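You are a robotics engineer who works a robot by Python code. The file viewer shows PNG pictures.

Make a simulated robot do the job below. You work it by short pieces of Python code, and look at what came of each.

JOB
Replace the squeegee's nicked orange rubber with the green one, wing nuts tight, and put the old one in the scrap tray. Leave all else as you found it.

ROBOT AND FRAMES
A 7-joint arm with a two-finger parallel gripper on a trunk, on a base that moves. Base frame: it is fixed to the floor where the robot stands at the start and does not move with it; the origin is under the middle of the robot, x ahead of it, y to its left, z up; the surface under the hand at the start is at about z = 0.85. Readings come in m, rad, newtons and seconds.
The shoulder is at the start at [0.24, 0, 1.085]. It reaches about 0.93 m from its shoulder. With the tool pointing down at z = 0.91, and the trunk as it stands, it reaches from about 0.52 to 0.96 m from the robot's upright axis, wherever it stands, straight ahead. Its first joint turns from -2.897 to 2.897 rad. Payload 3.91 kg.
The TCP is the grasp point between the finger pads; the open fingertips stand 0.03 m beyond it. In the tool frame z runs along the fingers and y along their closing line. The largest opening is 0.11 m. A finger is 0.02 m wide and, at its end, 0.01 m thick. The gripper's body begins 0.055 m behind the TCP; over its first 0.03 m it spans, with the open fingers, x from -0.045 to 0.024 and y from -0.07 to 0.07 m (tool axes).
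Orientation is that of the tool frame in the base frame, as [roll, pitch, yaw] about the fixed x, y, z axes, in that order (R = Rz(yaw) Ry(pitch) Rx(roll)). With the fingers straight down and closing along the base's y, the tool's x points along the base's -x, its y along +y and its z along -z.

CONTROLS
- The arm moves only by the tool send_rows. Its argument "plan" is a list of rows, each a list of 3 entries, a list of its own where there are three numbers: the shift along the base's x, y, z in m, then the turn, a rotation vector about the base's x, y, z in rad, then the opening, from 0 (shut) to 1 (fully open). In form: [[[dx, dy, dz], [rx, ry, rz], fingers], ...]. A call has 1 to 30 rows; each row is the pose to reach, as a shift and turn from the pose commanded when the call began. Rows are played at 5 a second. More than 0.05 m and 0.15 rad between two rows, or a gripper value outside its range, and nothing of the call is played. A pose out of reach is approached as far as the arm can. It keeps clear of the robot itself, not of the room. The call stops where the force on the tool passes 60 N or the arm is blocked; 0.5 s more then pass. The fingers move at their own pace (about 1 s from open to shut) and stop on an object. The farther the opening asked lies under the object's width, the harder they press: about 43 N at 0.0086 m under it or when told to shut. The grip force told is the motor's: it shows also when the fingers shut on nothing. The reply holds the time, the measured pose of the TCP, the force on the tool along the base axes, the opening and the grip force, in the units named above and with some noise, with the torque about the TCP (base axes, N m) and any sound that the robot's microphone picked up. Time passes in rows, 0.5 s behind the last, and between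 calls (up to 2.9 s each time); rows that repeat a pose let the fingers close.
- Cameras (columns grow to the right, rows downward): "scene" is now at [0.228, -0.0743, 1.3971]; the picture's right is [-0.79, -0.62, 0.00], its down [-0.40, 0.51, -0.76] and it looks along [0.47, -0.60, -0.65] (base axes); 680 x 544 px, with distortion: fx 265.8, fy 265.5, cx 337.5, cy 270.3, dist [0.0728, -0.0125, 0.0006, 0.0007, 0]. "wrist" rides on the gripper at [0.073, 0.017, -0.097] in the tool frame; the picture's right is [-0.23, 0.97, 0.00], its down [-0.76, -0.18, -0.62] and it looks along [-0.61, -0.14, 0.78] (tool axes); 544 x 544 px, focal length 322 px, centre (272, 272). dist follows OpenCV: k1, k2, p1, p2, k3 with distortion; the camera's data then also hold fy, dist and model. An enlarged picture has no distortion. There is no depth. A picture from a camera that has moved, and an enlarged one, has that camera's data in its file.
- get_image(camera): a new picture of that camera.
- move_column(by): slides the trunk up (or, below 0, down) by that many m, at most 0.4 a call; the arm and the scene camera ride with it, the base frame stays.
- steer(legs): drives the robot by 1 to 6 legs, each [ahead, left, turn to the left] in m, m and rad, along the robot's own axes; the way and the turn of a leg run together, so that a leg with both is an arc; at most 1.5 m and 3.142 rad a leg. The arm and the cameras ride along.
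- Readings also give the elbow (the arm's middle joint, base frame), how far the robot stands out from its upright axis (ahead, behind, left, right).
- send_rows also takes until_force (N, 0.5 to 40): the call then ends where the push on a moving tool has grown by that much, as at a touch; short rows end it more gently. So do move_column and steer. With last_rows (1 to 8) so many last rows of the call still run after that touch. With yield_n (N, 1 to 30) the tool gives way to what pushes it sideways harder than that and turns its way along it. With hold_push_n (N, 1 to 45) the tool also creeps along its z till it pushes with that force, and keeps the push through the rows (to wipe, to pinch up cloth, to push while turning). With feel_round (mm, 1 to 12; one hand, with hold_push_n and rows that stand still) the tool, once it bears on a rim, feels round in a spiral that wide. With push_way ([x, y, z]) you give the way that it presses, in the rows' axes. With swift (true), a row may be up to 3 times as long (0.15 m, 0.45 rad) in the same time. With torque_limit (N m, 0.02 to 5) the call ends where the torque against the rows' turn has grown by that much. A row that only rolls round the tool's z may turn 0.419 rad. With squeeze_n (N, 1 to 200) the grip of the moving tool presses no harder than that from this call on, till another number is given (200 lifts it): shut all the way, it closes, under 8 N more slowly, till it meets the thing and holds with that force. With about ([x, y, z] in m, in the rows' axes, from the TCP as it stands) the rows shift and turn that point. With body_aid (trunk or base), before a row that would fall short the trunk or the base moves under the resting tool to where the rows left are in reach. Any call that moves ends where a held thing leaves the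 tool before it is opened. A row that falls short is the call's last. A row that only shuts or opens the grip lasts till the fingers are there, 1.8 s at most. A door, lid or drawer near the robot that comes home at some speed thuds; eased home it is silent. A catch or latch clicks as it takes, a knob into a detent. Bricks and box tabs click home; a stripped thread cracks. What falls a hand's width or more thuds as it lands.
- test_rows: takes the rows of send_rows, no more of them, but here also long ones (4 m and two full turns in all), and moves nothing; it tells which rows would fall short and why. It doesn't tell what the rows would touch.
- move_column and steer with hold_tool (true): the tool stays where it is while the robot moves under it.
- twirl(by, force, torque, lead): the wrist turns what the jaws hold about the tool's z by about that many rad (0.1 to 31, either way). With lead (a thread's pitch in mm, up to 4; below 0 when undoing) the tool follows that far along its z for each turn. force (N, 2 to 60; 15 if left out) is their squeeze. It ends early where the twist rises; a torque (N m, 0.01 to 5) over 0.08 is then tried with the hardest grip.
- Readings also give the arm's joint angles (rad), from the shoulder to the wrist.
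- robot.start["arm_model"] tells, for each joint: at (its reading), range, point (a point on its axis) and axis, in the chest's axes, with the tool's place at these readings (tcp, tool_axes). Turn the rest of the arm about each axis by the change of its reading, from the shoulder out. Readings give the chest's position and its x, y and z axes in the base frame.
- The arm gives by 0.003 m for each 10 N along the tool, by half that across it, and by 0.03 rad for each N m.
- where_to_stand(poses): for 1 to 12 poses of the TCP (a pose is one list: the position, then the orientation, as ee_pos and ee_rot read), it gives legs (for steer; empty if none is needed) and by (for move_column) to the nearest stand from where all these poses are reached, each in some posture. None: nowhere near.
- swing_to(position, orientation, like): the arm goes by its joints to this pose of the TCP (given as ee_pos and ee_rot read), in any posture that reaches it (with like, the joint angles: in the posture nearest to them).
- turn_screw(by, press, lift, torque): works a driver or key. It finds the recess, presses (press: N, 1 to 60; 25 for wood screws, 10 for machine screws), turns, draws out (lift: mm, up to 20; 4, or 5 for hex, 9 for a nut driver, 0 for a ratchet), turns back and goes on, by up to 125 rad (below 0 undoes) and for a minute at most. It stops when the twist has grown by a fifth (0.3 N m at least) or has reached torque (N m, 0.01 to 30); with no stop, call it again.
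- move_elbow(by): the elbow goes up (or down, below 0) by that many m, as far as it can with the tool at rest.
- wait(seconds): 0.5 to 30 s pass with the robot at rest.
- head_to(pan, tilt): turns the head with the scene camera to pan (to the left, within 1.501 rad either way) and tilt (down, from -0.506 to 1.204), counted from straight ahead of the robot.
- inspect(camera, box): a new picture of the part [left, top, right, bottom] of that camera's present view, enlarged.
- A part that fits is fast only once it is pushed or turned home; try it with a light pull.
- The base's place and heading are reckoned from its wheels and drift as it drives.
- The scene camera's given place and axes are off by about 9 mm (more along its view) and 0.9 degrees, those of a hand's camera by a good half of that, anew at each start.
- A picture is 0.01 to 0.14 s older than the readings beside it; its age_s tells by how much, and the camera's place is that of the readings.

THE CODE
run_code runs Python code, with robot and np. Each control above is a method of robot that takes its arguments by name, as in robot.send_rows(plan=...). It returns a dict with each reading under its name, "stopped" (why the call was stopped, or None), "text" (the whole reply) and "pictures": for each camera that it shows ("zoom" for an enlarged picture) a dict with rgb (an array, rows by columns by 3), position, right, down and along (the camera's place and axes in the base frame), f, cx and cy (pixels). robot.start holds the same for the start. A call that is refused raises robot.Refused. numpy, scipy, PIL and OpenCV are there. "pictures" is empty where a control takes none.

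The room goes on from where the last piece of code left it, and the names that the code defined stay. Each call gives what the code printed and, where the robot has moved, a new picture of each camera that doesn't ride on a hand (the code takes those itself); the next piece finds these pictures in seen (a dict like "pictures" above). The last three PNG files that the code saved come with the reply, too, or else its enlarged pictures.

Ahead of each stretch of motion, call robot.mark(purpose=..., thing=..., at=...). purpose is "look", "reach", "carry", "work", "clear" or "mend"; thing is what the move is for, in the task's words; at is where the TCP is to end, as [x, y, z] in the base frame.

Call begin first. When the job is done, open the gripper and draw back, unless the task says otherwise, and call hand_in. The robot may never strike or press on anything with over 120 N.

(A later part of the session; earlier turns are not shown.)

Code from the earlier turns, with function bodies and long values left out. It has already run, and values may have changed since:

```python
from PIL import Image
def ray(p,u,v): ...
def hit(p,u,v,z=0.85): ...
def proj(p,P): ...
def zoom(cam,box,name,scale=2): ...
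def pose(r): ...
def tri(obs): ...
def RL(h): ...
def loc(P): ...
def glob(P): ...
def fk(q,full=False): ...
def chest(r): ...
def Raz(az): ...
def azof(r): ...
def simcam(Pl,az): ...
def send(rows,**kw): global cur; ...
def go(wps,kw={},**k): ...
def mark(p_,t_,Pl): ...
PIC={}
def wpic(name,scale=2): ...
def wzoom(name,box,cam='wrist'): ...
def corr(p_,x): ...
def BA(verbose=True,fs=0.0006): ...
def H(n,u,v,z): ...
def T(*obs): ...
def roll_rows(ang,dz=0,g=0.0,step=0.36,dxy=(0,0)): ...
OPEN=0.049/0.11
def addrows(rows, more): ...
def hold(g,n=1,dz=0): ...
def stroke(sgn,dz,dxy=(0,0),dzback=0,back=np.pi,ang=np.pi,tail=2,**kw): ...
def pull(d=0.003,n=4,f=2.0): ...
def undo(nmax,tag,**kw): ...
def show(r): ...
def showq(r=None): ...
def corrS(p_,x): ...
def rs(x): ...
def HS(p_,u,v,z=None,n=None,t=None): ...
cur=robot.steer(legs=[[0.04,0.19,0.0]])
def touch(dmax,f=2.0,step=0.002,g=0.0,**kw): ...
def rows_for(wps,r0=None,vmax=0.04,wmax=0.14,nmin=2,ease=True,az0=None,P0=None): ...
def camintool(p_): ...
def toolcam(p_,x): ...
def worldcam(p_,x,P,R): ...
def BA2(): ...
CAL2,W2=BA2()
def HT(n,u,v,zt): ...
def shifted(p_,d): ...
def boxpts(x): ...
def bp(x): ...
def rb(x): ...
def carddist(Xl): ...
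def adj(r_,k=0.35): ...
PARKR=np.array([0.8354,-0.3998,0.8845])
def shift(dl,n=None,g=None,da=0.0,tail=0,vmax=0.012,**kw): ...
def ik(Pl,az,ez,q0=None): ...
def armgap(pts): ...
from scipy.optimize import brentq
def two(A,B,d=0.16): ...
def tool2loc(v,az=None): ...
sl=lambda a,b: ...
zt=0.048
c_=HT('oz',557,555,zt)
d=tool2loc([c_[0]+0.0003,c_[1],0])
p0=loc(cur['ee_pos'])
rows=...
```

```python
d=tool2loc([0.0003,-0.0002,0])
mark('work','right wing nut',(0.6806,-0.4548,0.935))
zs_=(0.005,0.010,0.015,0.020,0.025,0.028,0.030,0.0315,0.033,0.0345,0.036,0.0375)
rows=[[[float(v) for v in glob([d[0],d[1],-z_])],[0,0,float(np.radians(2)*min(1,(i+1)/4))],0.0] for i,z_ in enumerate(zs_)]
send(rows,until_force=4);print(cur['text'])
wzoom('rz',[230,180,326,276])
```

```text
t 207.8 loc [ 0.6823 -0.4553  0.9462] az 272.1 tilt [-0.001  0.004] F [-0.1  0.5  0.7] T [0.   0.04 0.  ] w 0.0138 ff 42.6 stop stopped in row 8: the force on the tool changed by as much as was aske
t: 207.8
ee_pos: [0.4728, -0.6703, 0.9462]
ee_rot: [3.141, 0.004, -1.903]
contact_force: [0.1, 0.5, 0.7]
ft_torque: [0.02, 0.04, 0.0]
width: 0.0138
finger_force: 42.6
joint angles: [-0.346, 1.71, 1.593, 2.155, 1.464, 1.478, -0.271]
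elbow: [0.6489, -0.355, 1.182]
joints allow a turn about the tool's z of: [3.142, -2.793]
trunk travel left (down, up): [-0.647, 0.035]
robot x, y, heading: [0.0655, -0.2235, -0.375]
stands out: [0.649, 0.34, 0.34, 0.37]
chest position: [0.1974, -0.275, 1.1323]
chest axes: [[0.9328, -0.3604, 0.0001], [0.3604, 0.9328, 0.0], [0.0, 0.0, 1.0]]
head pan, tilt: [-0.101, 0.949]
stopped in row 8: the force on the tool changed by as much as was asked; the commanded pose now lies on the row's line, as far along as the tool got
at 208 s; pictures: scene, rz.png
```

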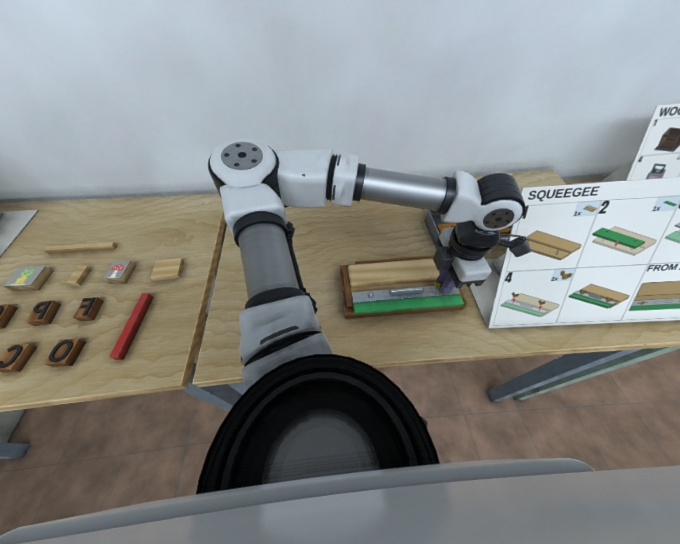

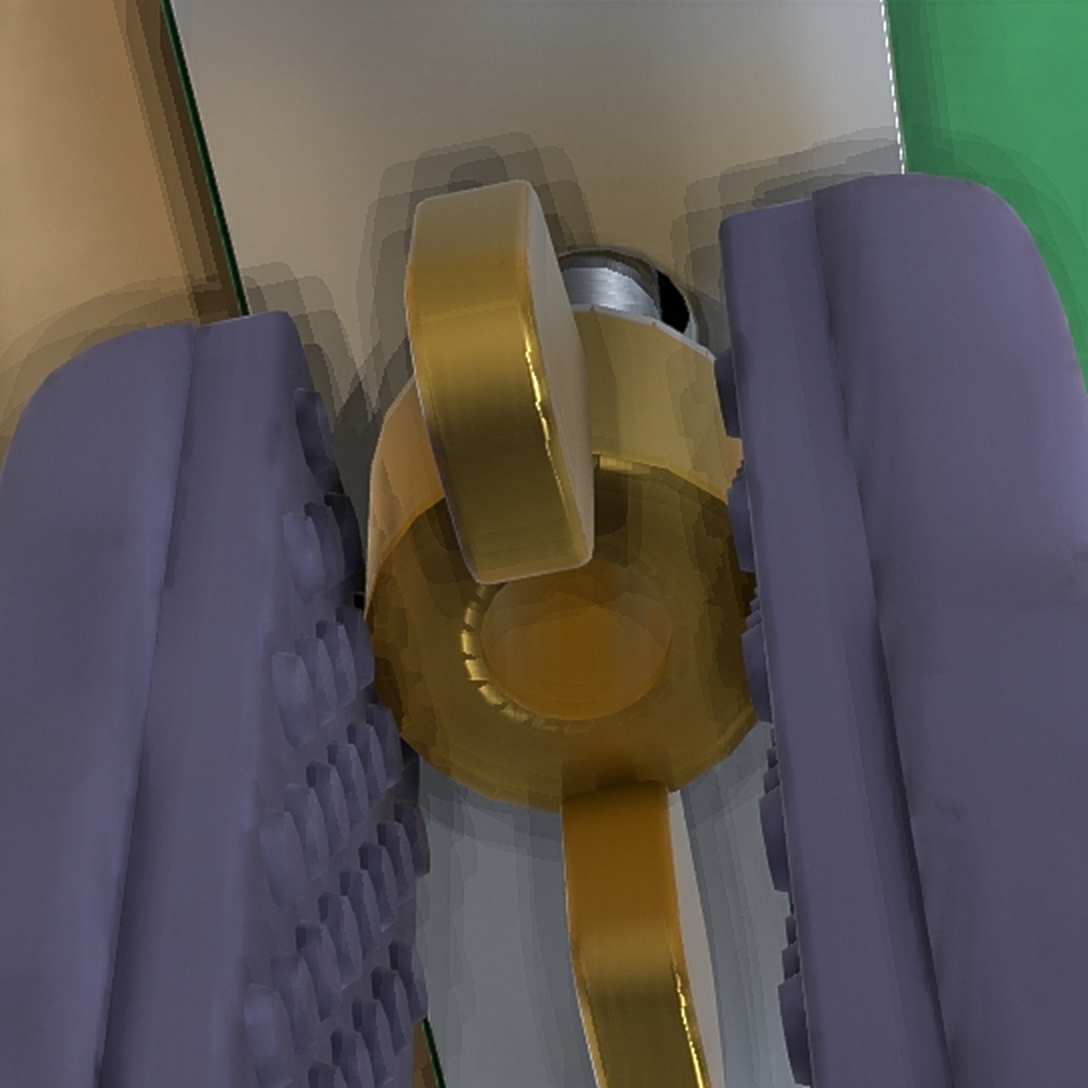

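```python
def stripmid(n,l,r):
    zt=brentq(lambda z:np.mean([HT(n,*p_,z)[1] for p_ in r])-np.mean([HT(n,*p_,z)[1] for p_ in l])-WS,0,0.12)
    return zt
WS=0.0254
for zt in (0.043,0.0445):
    print(zt,'L',HT('rz',165,0,zt),HT('rz',248,315,zt),'R',HT('rz',883,0,zt),HT('rz',903,172,zt),'hole top',HT('rz',600,247,zt),'hole right',HT('rz',698,338,zt))
print('hover: L',HT('qz',261,0,0.0725),HT('qz',435,625,0.0725),'R',HT('qz',759,0,0.0725),HT('qz',830,412,0.0725),'hole top',HT('qz',576,228,0.0725),'right',HT('qz',657,305,0.0725))
for zt in (0.043,0.0445):
    c_=toolcam(PIC['rz'],CAL2)
    print([ (proj(c_,[x_+0.0043*np.cos(a_),y_+0.0043*np.sin(a_),zt])*2).round() for x_,y_ in ((-0.001,0.0005),(-0.001,0.0015)) for a_ in (0,0.5,1.0)])
```

```text
0.043 L [ 0.0164 -0.0111  0.043 ] [ 0.0034 -0.0115  0.043 ] R [0.0105 0.0146 0.043 ] [0.0037 0.0143 0.043 ] hole top [0.0032 0.0024 0.043 ] hole right [-0.0015  0.0054  0.043 ]
0.0445 L [ 0.0158 -0.0114  0.0445] [ 0.0027 -0.0117  0.0445] R [0.0099 0.0146 0.0445] [0.0029 0.0143 0.0445] hole top [0.0025 0.0023 0.0445] hole right [-0.0022  0.0053  0.0445]
hover: L [ 0.0197 -0.0126  0.0725] [-0.0188 -0.0126  0.0725] R [0.0138 0.0132 0.0725] [-0.0103  0.0132  0.0725] hole top [0.0037 0.0011 0.0725] right [-0.0017  0.0046  0.0725]
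[array([550., 255.]), array([605., 256.]), array([652., 281.]), array([575., 249.]), array([631., 251.]), array([678., 276.])]
[array([549., 237.]), array([604., 239.]), array([651., 264.]), array([575., 232.]), array([629., 233.]), array([676., 259.])]
at 208 s; pictures: none, as the robot has not moved
```

```python
d=tool2loc([-0.0004,0.0012,0])
rows=[[[float(v) for v in glob([d[0]*k,d[1]*k,z_])],[0,0,0],0.0] for k,z_ in ((0.6,0.0006),(1,0.0004),(1,-0.0006),(1,-0.0018),(1,-0.003),(1,-0.0042),(1,-0.0054),(1,-0.0066),(1,-0.0078))]
send(rows,until_force=4);showq()
wzoom('tz',[230,180,326,276])
```

```text
t 209.8 loc [ 0.6817 -0.4543  0.9448] az 272.2 tilt [-0.001  0.002] F [-0.1  0.9 -0.2] T [ 0.   -0.01  0.  ] w 0.0138 ff 43.2 stop stopped in row 8: the force on the tool changed by as much as was aske
   q [-0.347, 1.709, 1.593, 2.159, 1.466, 1.477, -0.272] elbow [ 0.732 -0.1    1.179] trunk [-0.647, 0.035] [3.142, -2.793]
at 210 s; pictures: scene, tz.png
```

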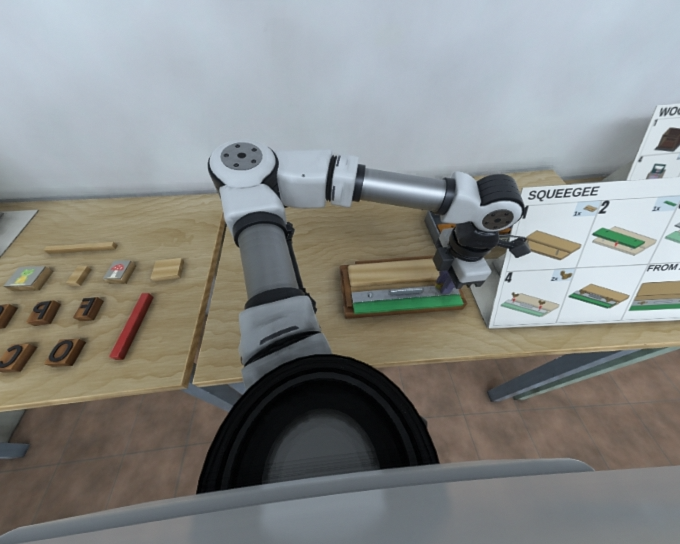

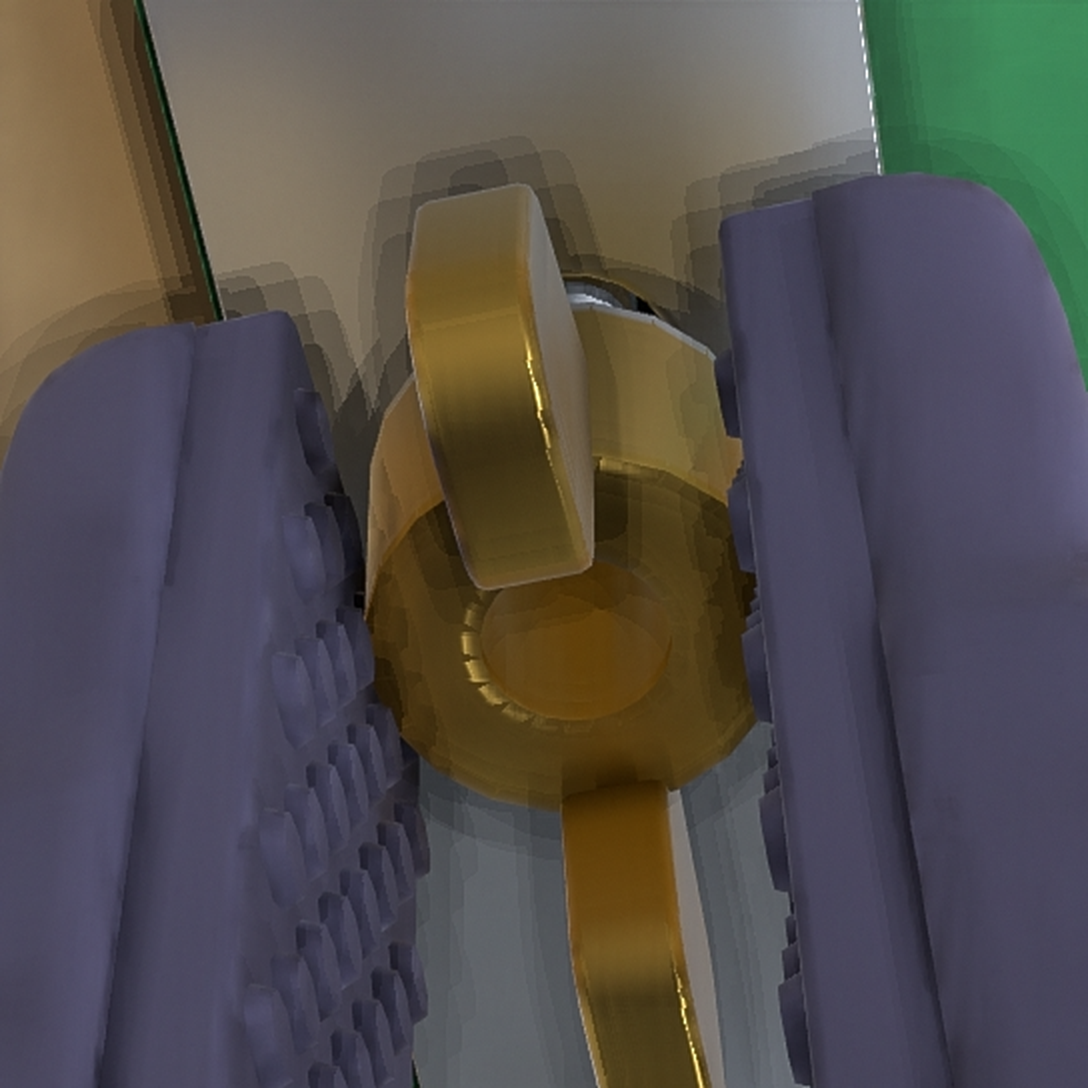

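```python
def edgefit(n,side):
    im=PIC[n]['rgb'].astype(float);return im
def sfit(n,l,r,w_=0.0257):
    f=lambda z:np.mean([HT(n,*p_,z)[1] for p_ in r])-np.mean([HT(n,*p_,z)[1] for p_ in l])
    zt=brentq(lambda z:f(z)-w_,0,0.12)
    return round(zt,4),round((np.mean([HT(n,*p_,zt)[1] for p_ in r])+np.mean([HT(n,*p_,zt)[1] for p_ in l]))/2,4)
print('first',sfit('rz',[(165,0),(248,315)],[(883,0),(903,172)]))
print('now',sfit('tz',[(139,0),(222,320)],[(860,0),(880,172)]))
print('U1 threaded end',sfit('U1',[(108,0),(197,325)],[(851,0),(873,175)]))
print('Sz seated',sfit('Sz',[(90,0),(174,325)],[(858,0),(878,175)]))
print('hole top',[HT('tz',580,274,z) for z in (0.040,0.041,0.042)])
for n in ('rz','tz','U1'):
    Image.fromarray(PIC[n]['rgb'][0:200,30:130]).resize((500,1000),Image.NEAREST).save('c_'+n+'.png')
```

```text
first (0.0429, np.float64(0.0016))
now (0.0422, np.float64(0.0007))
U1 threaded end (0.0386, np.float64(0.0004))
Sz seated (0.0341, np.float64(0.0005))
hole top [array([0.0037, 0.0017, 0.04  ]), array([0.0032, 0.0016, 0.041 ]), array([0.0027, 0.0015, 0.042 ])]
at 210 s; pictures: c_rz.png, c_tz.png, c_U1.png
```

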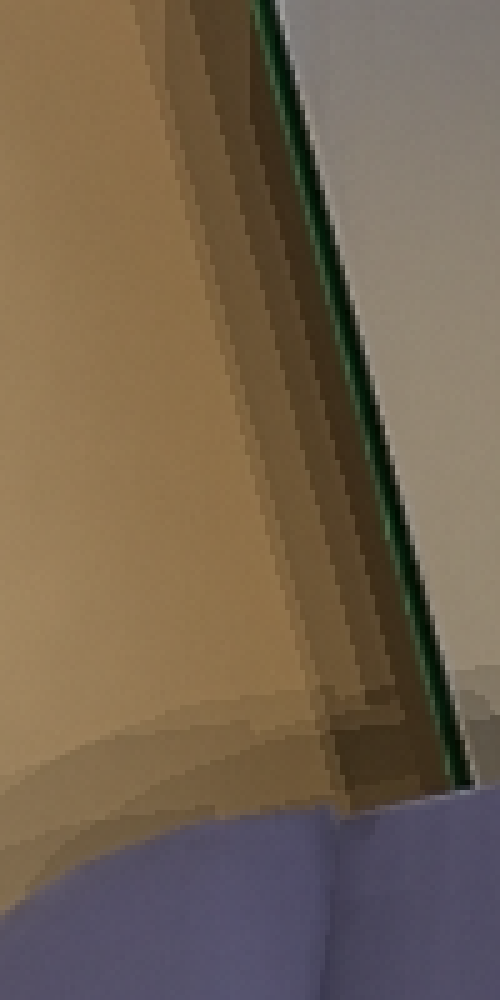

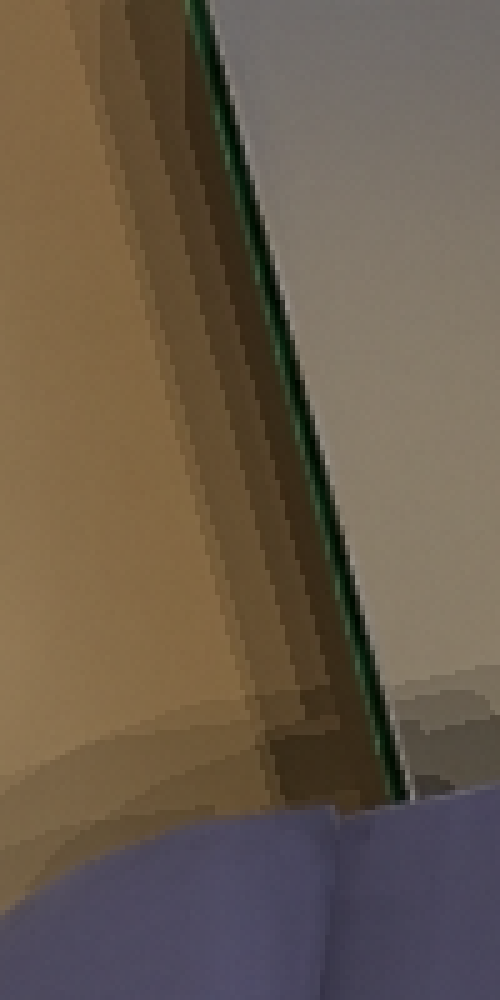

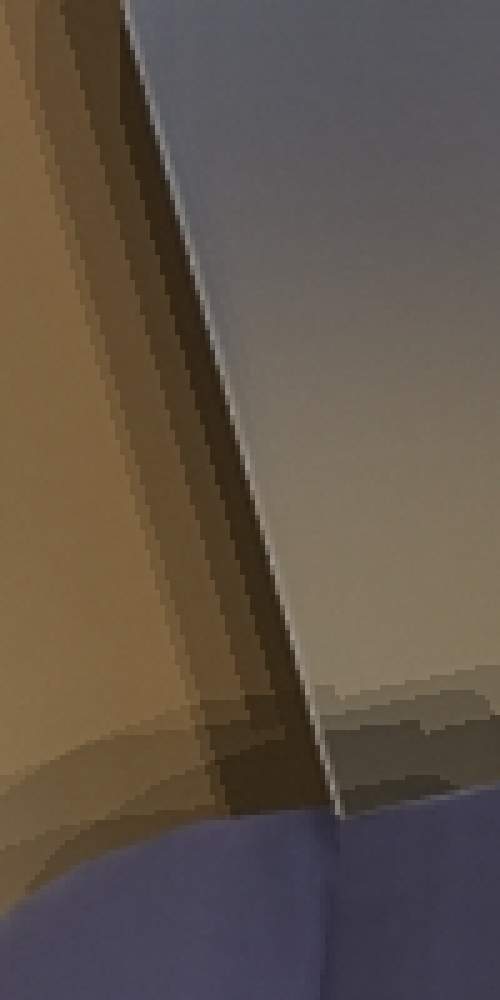

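```python
from scipy.ndimage import gaussian_filter1d
def edge(n,a,b,sign,win=7,ch=2):
    im=PIC[n]['rgb'][:,:,ch].astype(float);pts=[]
    for v in range(int(a[1]/2)+2,int(b[1]/2)-2):
        u0=(a[0]+(b[0]-a[0])*(2*v-a[1])/(b[1]-a[1]))/2
        gr=sign*gaussian_filter1d(im[v],0.8,order=1);i0=int(round(u0))-win
        i=i0+np.argmax(gr[i0:i0+2*win+1]);y0,y1,y2=gr[i-1:i+2]
        pts.append((i+0.5*(y0-y2)/(y0-2*y1+y2),v))
    pts=np.array(pts);k=np.polyfit(pts[:,1],pts[:,0],1);r_=pts[:,0]-np.polyval(k,pts[:,1]);m=np.abs(r_)<1
    k=np.polyfit(pts[m,1],pts[m,0],1)
    return [(2*(np.polyval(k,v)+0.5),2*(v+0.5)) for v in (pts[0,1],pts[-1,1])]
def sfit2(n,l,r):
    return sfit(n,edge(n,*l,+1),edge(n,*r,-1))
print('first',sfit2('rz',[(172,0),(250,305)],[(883,0),(903,172)]))
print('now',sfit2('tz',[(146,0),(226,310)],[(860,0),(880,172)]))
print('U1',sfit2('U1',[(108,0),(193,310)],[(851,0),(873,175)]))
print('U0',sfit2('U0',[(105,0),(187,310)],[(863,0),(886,175)]))
print('Sz',sfit2('Sz',[(90,0),(171,310)],[(858,0),(878,175)]))
print('hover',sfit2('qz',[(264,0),(435,620)],[(759,0),(830,412)]))
wzoom('su',[425,250,485,300],'scene');wpic('u')
```

```text
first (0.0432, np.float64(0.0016))
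now (0.0425, np.float64(0.0008))
U1 (0.038, np.float64(0.0004))
U0 (0.0352, np.float64(0.0008))
Sz (0.0338, np.float64(0.0006))
hover (0.0713, np.float64(0.0004))
at 210 s; pictures: su.png, u.png
```

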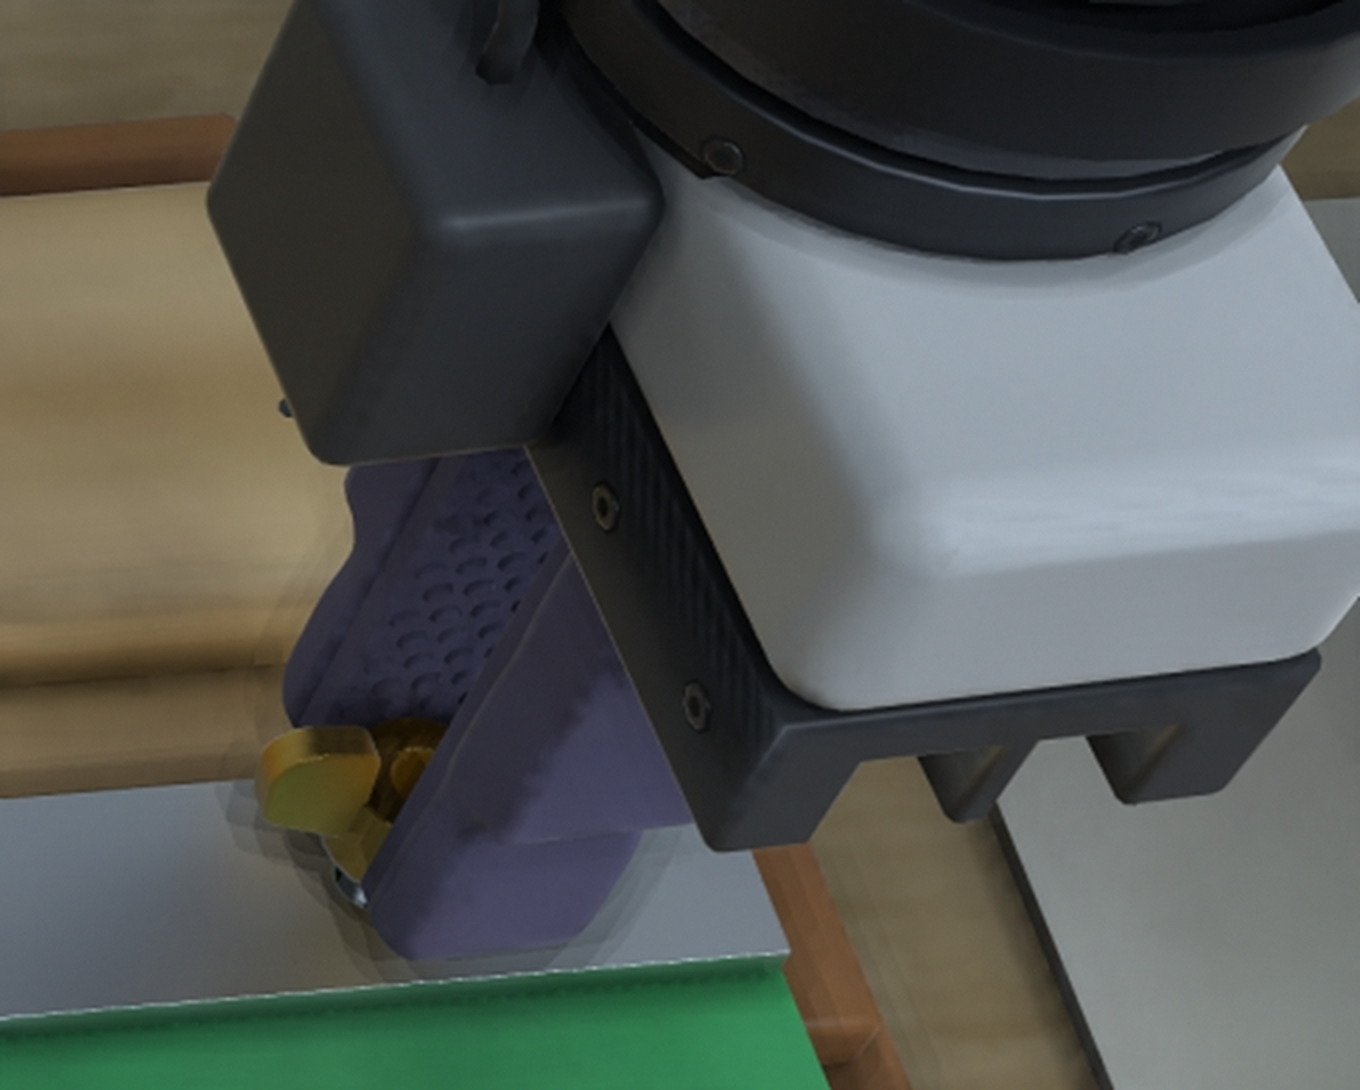

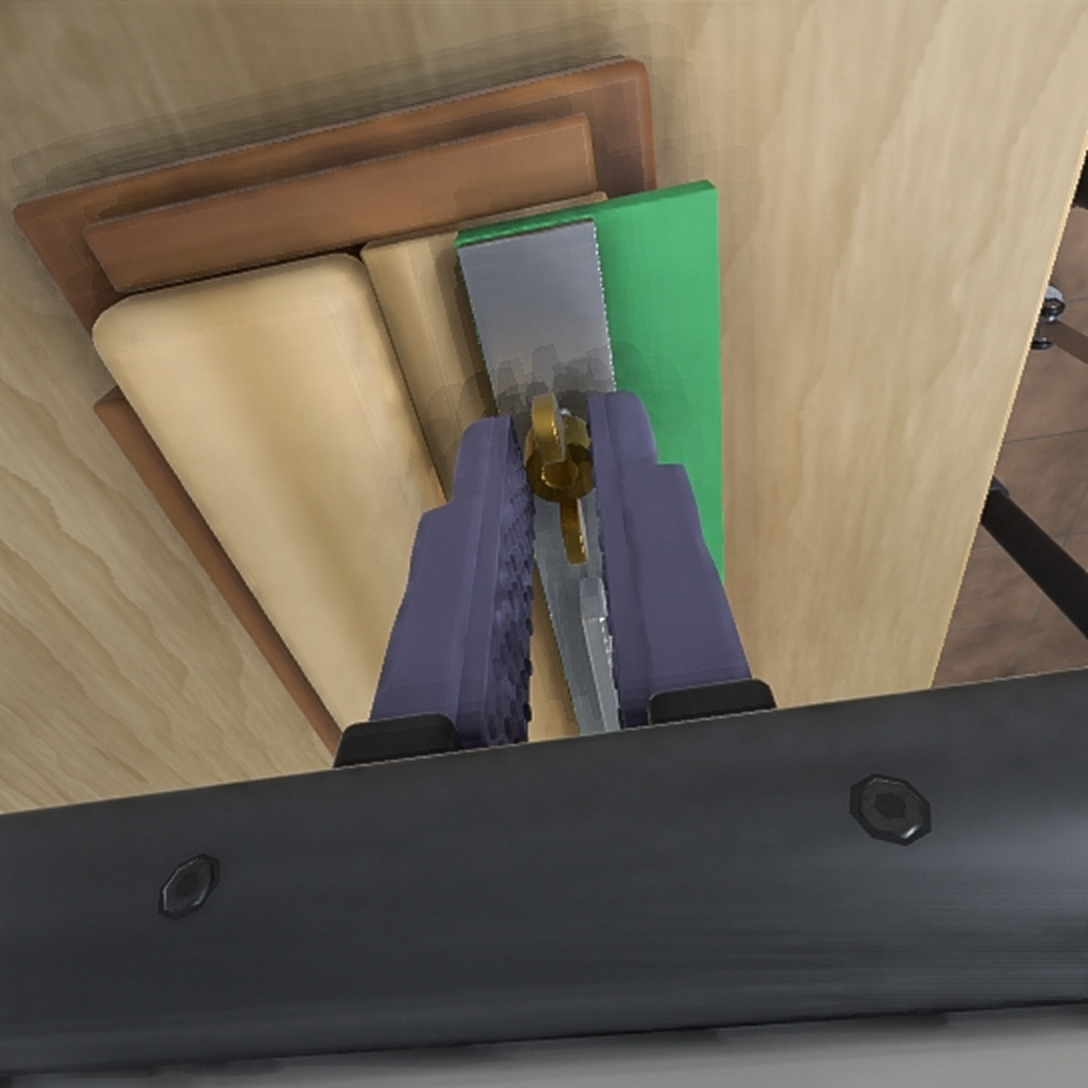

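```python
d=tool2loc([-0.0009,0.0003,0])
rows=[[[float(v) for v in glob([d[0]*k,d[1]*k,z_])],[0,0,0],0.0] for k,z_ in ((1,-0.0005),(1,-0.0015),(1,-0.0027),(1,-0.004),(1,-0.0052),(1,-0.0064),(1,-0.0076),(1,-0.0085))]
send(rows+[rows[-1]]*2,until_force=8);print(cur['text'][-300:])
wzoom('vz',[230,180,326,276])
```

```text
t 211.8 loc [ 0.6787 -0.4544  0.9415] az 272.1 tilt [-0.    -0.005] F [-0.3 -4.1  0.4] T [-0.09 -0.   -0.03] w 0.0138 ff 43.3 stop stopped in row 7: the force on the tool changed by as much as was aske
tion: [0.1974, -0.2752, 1.1323]
chest axes: [[0.9328, -0.3604, 0.0], [0.3604, 0.9328, 0.0003], [-0.0001, -0.0002, 1.0]]
head pan, tilt: [-0.101, 0.949]
stopped in row 7: the force on the tool changed by as much as was asked; the commanded pose now lies on the row's line, as far along as the tool got
at 212 s; pictures: scene, vz.png
```

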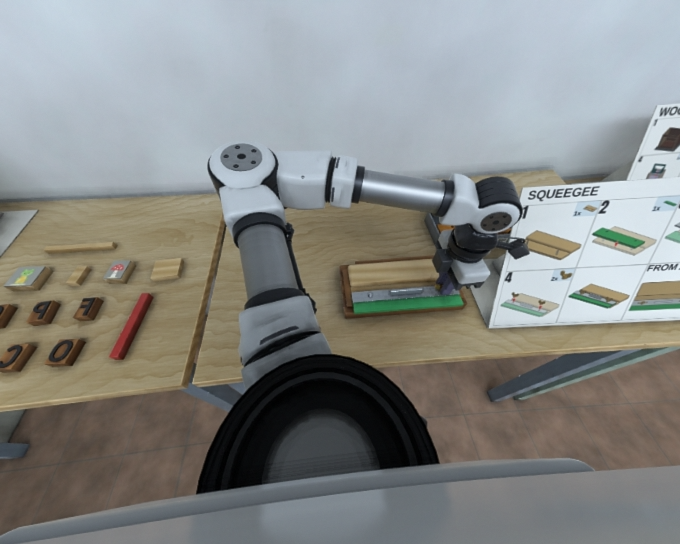

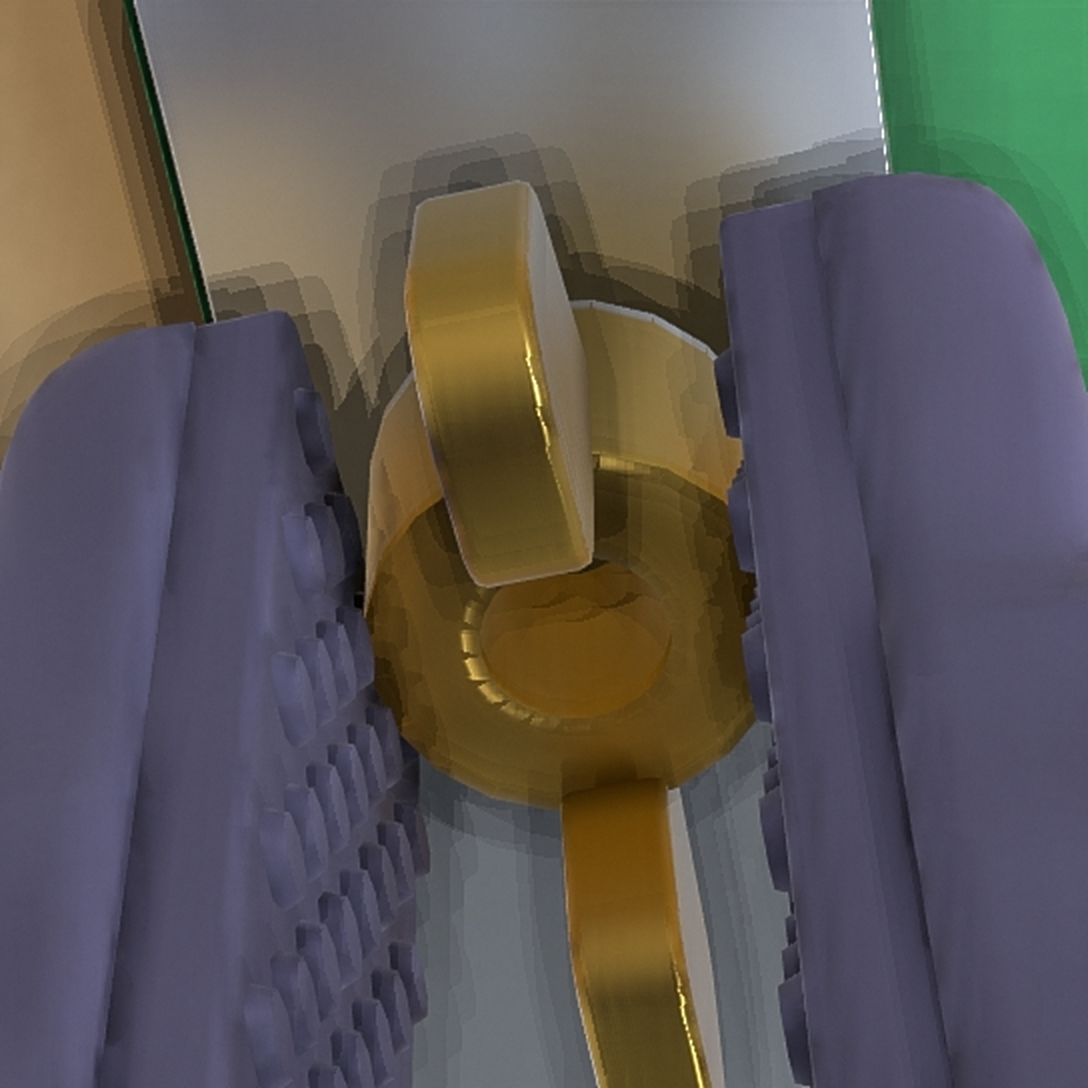

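```python
print('now',sfit2('vz',[(134,0),(212,310)],[(867,0),(888,172)]))
rows=[[[float(v) for v in glob([0,-0.0004,-0.0015])],[0,0,0],0.0]]
rows=addrows(rows,roll_rows(-np.pi,-0.0008,0.0,step=0.3,dxy=(-0.0003,0.0007)));rows=addrows(rows,hold(0.0,2))
send(rows,torque_limit=0.3);print(loc(cur.get('mean force',[0,0,0])));showq()
wzoom('wz',[230,180,326,276])
```

```text
now (0.0392, np.float64(0.001))
t 214.7 loc [ 0.6808 -0.4521  0.9404] az 92.0 tilt [0.003 0.002] F [0.1 2.6 2.6] T [0.07 0.02 0.07] w 0.0138 ff 42.9 stop 
[0.3945 2.1456 1.72  ]
   q [-0.354, 1.63, 1.555, 2.166, 1.513, 1.552, 2.864] elbow [ 0.734 -0.095  1.151] trunk [-0.647, 0.035] [0.0, -5.934]
at 215 s; pictures: scene, wz.png
```

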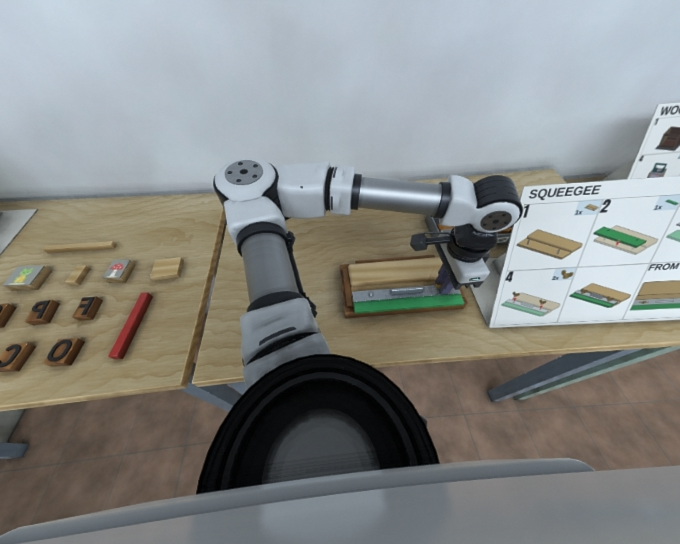

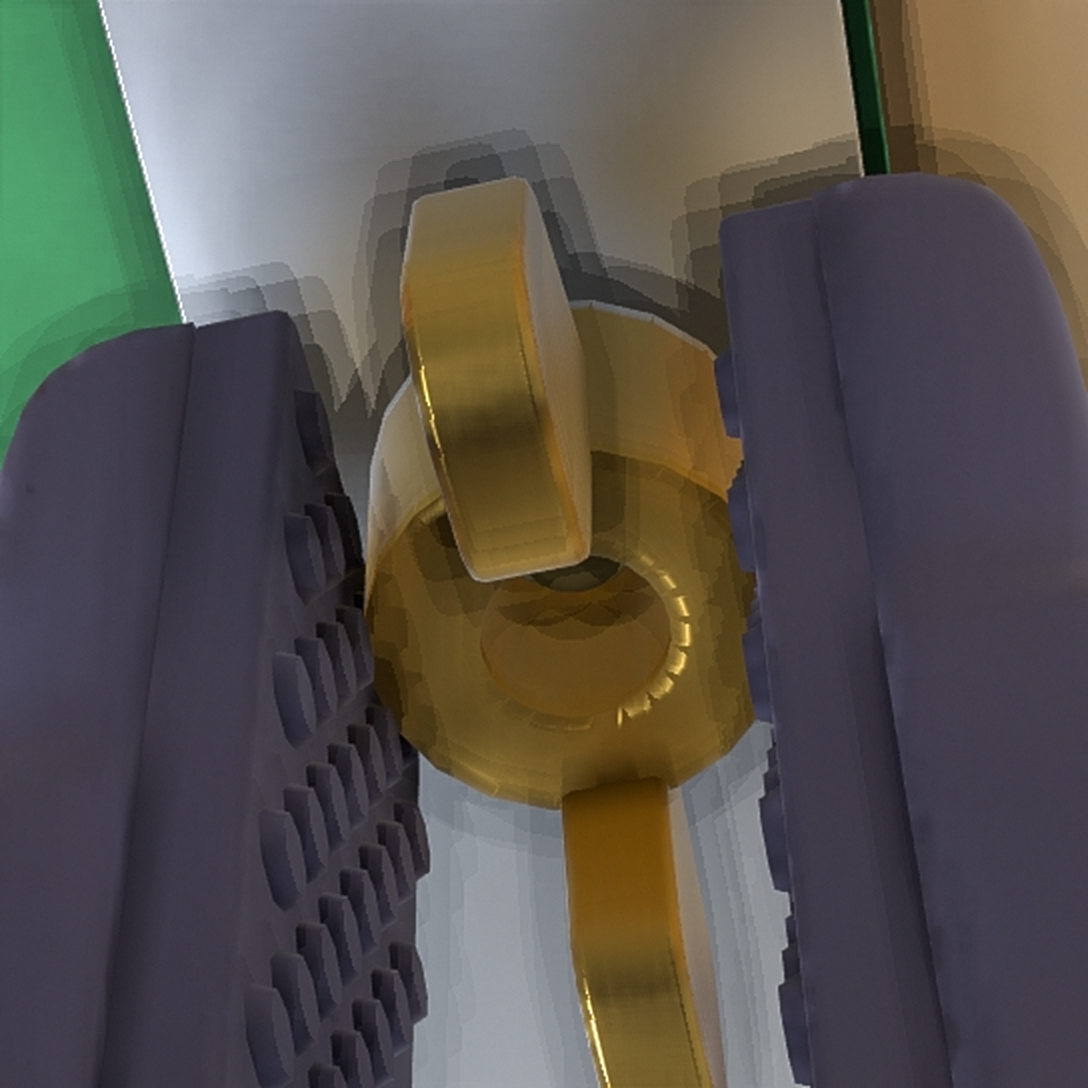

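```python
r_=pull(d=0.004,n=5,f=3.5)
wzoom('xz',[230,180,326,276])
```

```text
t 216.2 loc [ 0.6809 -0.4523  0.9404] az 92.0 tilt [0.001 0.002] F [-0.3  3.3 -0.3] T [ 0.06 -0.03 -0.02] w 0.0138 ff 43.0 stop stopped in row 5: the force on the tool changed by as much as was aske
   rose 0.0
at 216 s; pictures: scene, xz.png
```

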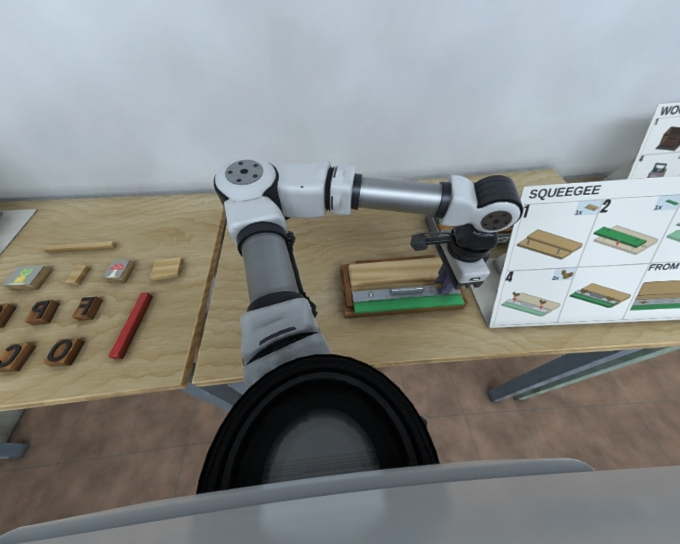

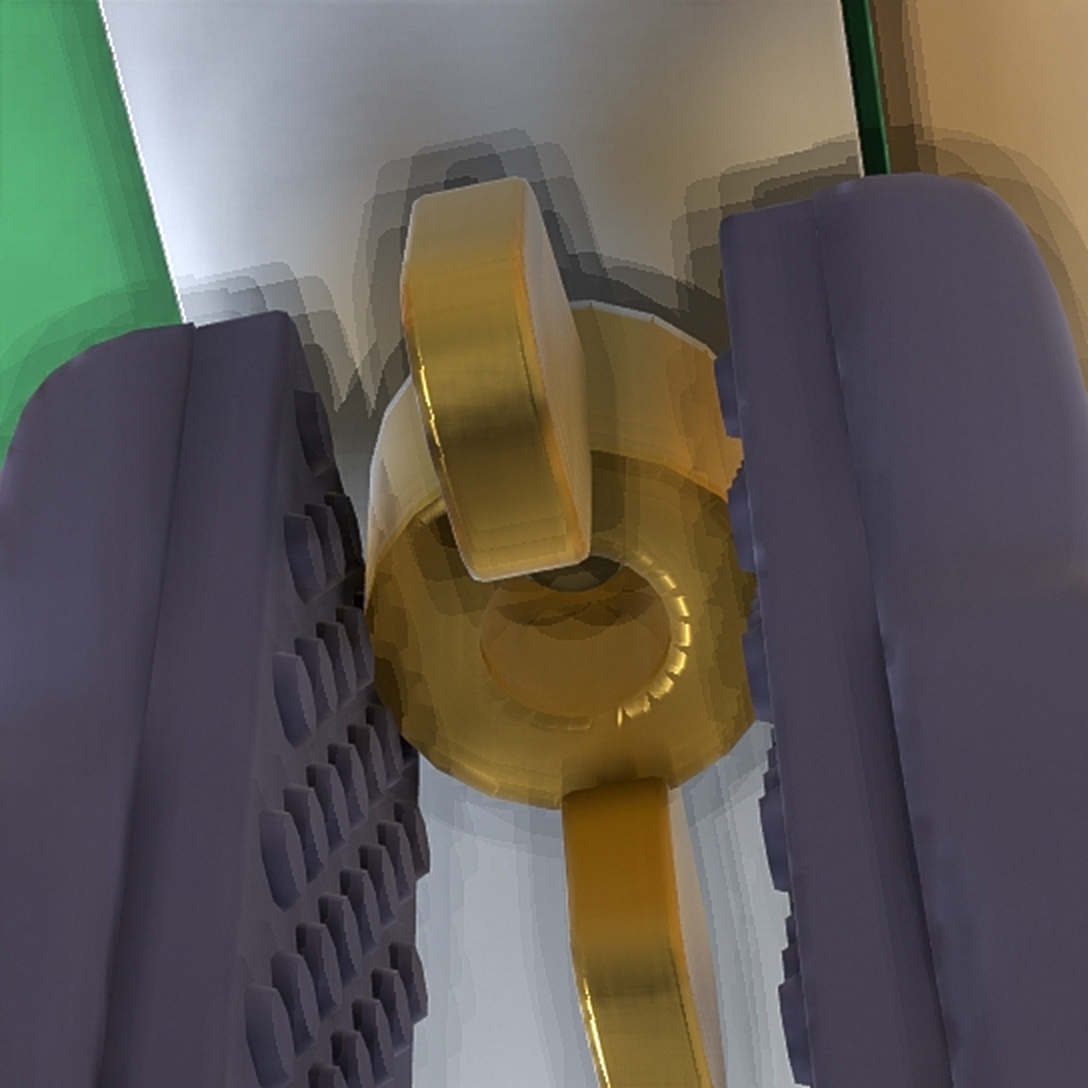

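```python
a=(0,0);tR=1
for i in range(6):
    r_=stroke(-1,-0.0005,dxy=a,tail=0);tR+=1;a=adj(r_)
    if r_['stopped'] or abs(r_['width']-0.014)>0.002 or abs(azof(r_)-92)>4 or r_['ft_torque'][2]>0.12: print('check');break
print(tR);wzoom('yz',[230,180,326,276]);showq()
```

```text
t 222.6 loc [ 0.6792 -0.4551  0.9401] az 91.7 tilt [ 0.004 -0.004] F [ 0.3 -2.9  0.7] T [-0.   -0.02  0.03] w 0.0138 ff 42.8 stop 
t 228.8 loc [ 0.6793 -0.4546  0.94  ] az 92.0 tilt [ 0.005 -0.002] F [ 0.5 -0.8  0.3] T [-0.02 -0.03  0.01] w 0.0138 ff 42.7 stop 
t 235.0 loc [ 0.6809 -0.4542  0.9391] az 91.8 tilt [ 0.001 -0.005] F [-0.5 -1.  -1.4] T [-0.04  0.03  0.02] w 0.0138 ff 42.9 stop 
t 241.0 loc [ 0.681  -0.4551  0.9388] az 91.9 tilt [ 0.003 -0.004] F [-1.4 -1.4  0.4] T [ 0.02 -0.   -0.01] w 0.0138 ff 44.0 stop 
t 247.2 loc [ 0.681  -0.4545  0.9393] az 92.0 tilt [-0.001  0.001] F [-0.1  1.6  0.6] T [-0.03 -0.01  0.03] w 0.0138 ff 42.9 stop 
t 253.1 loc [ 0.6808 -0.4555  0.9384] az 92.0 tilt [ 0.005 -0.007] F [ 3.3 -4.  -0.2] T [-0.    0.09  0.02] w 0.0138 ff 43.4 stop 
7
   q [-0.354, 1.628, 1.559, 2.171, 1.522, 1.543, 2.861] elbow [ 0.732 -0.098  1.151] trunk [-0.644, 0.038] [0.0, -5.934]
at 253 s; pictures: scene, yz.png
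```

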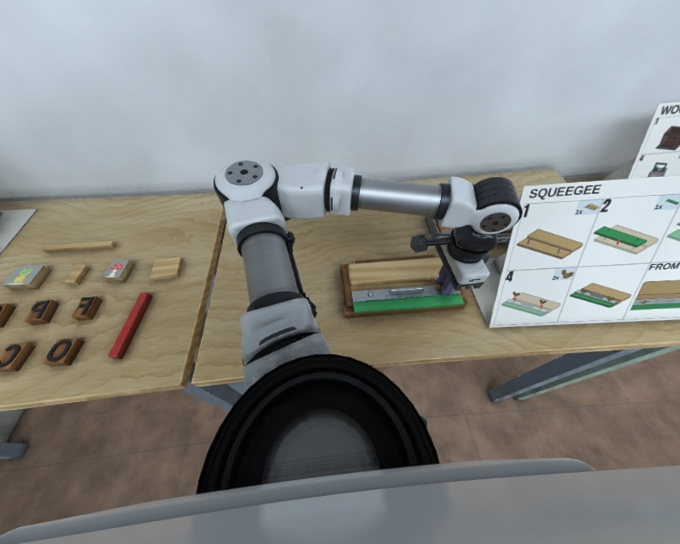

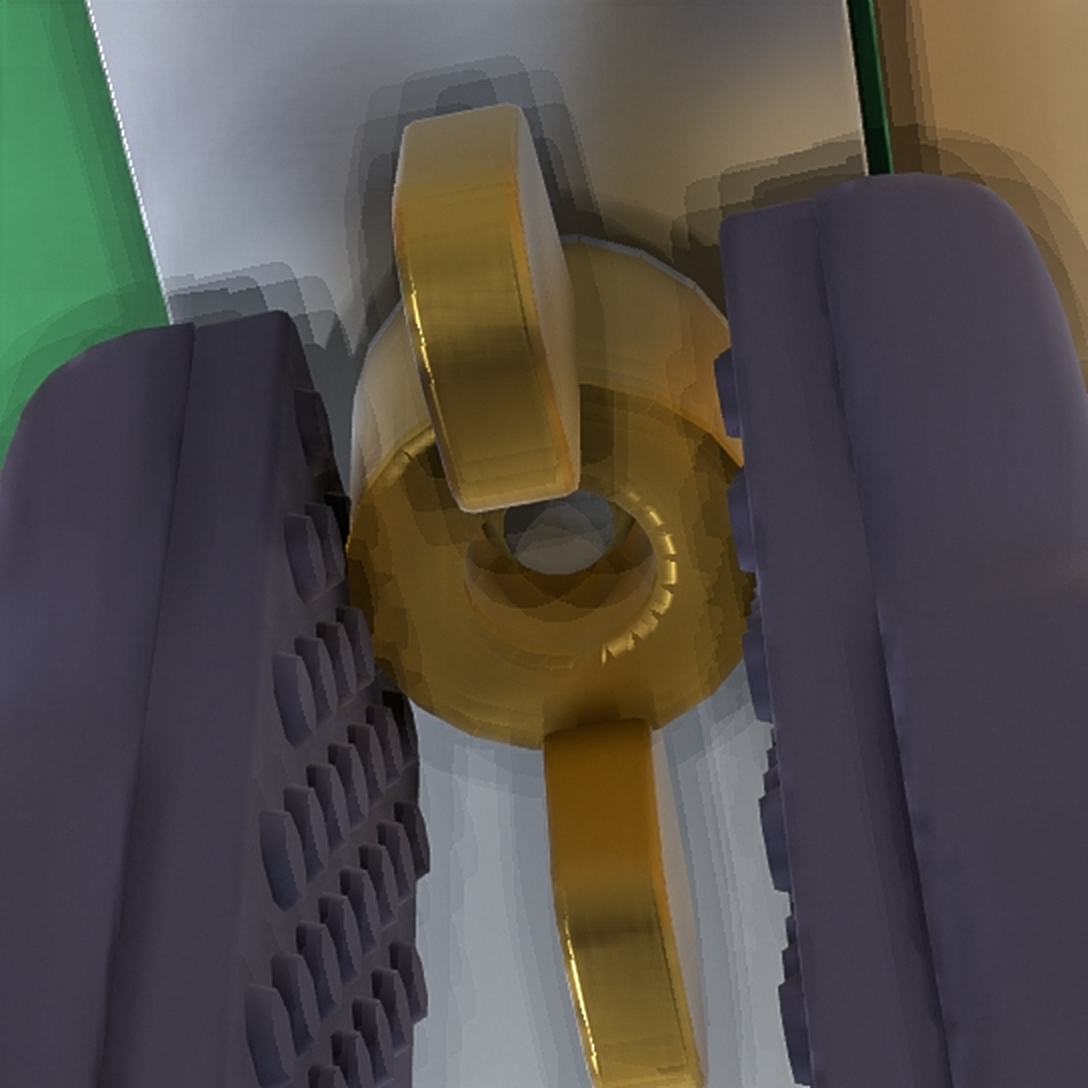

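```python
def regrip(sgn,back=np.pi,dxy=(0,0),dz=0):
    rows=hold(OPEN);rows=addrows(rows,roll_rows(-sgn*back,dz,OPEN,dxy=dxy));rows=addrows(rows,hold(OPEN));rows=addrows(rows,hold(0.0))
    return send(rows)
regrip(-1,dxy=a,dz=-0.0012)
rows=roll_rows(-np.pi,-0.0005,0.0,step=0.22);rows=addrows(rows,hold(0.0,2))
send(rows,torque_limit=0.2);print(cur['text'][-200:])
wzoom('Az2',[230,180,326,276])
```

```text
t 257.3 loc [ 0.6805 -0.4548  0.9362] az 272.0 tilt [0.001 0.003] F [-0.4  0.   0.1] T [-0.03 -0.04 -0.02] w 0.0138 ff 42.9 stop 
t 260.8 loc [ 0.6808 -0.4543  0.9357] az 92.1 tilt [-0.    -0.003] F [ 0.4 -0.2  0. ] T [-0.   -0.02  0.04] w 0.0138 ff 43.5 stop 
35, -0.375]
stands out: [0.649, 0.34, 0.34, 0.34]
chest position: [0.1975, -0.2766, 1.1259]
chest axes: [[0.9328, -0.3604, 0.0], [0.3604, 0.9328, 0.0], [0.0, 0.0, 1.0]]
head pan, tilt: [-0.101, 0.949]
at 261 s; pictures: scene, Az2.png
```

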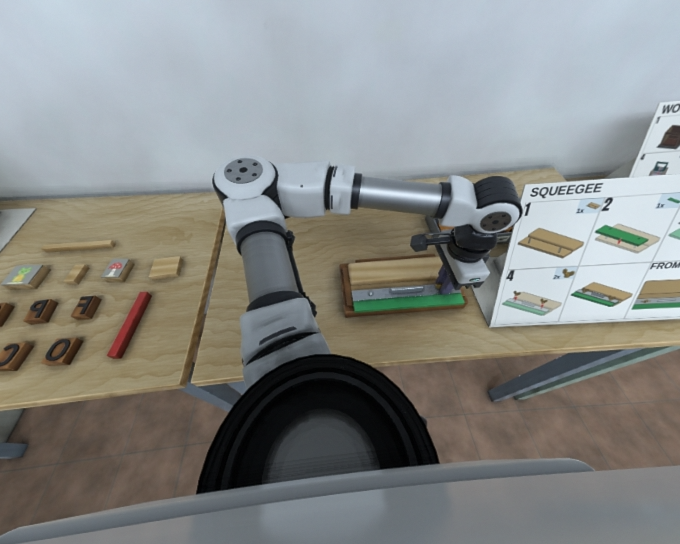

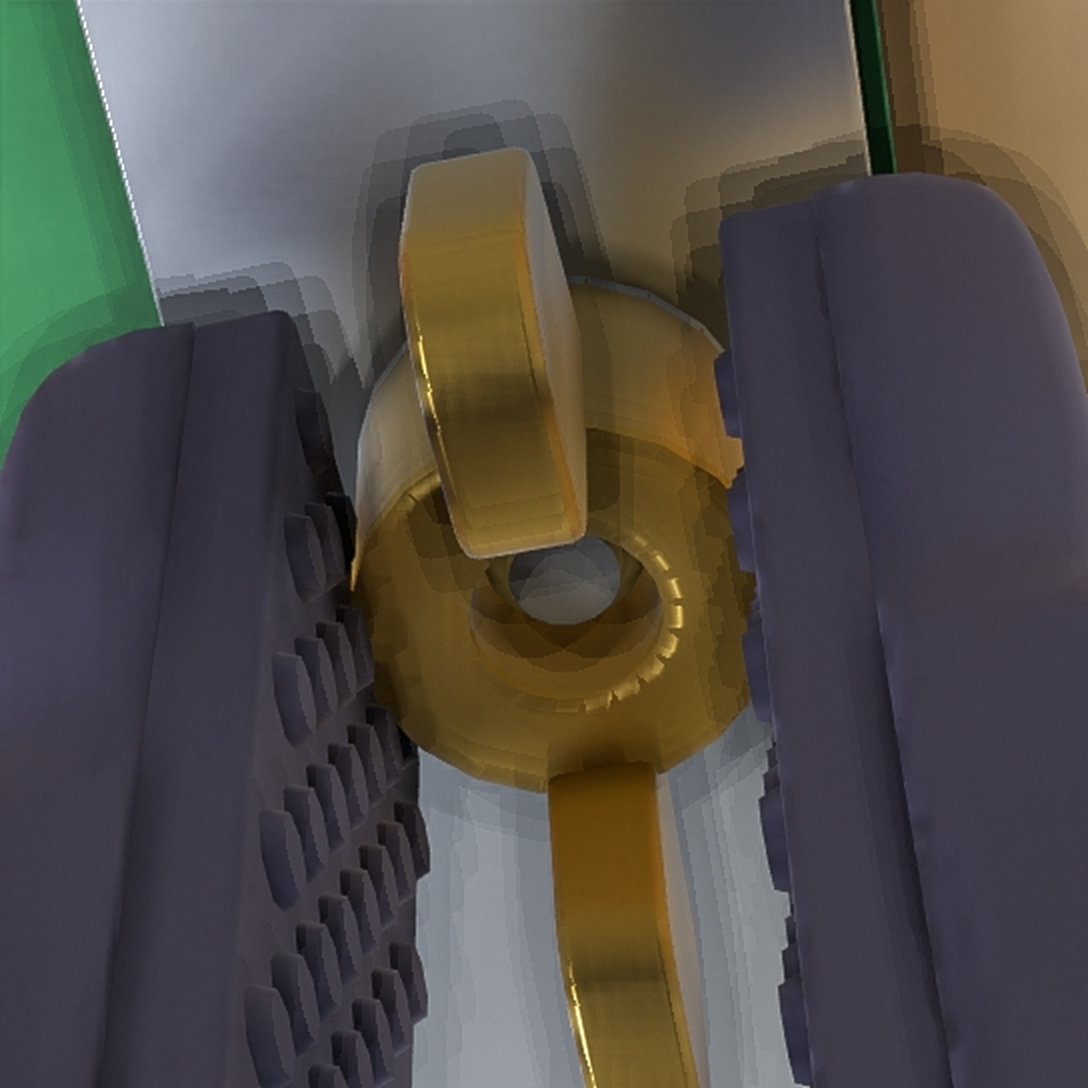

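```python
regrip(-1)
rows=roll_rows(-np.pi,-0.0005,0.0,step=0.13);rows=addrows(rows,hold(0.0,2))
send(rows,torque_limit=0.2);print(cur['text'][-250:])
wzoom('Az3',[230,180,326,276])
```

```text
t 265.1 loc [ 0.6809 -0.4545  0.9357] az 272.1 tilt [ 0.002 -0.001] F [-0.5 -1.4 -0.2] T [-0.03 -0.    0.02] w 0.0138 ff 42.9 stop 
t 267.4 loc [ 0.6809 -0.4546  0.9357] az 244.7 tilt [-0.  0.] F [ 0.6  0.7 -1.1] T [ 0.03 -0.04 -0.15] w 0.0138 ff 43.8 stop stopped in row 5: the torque grew by the amount asked; the commanded p
2]
chest position: [0.1973, -0.2766, 1.135]
chest axes: [[0.9328, -0.3604, 0.0], [0.3604, 0.9328, 0.0], [0.0, 0.0, 1.0]]
head pan, tilt: [-0.101, 0.949]
stopped in row 5: the torque grew by the amount asked; the commanded pose is now the measured one
at 267 s; pictures: scene, Az3.png
```

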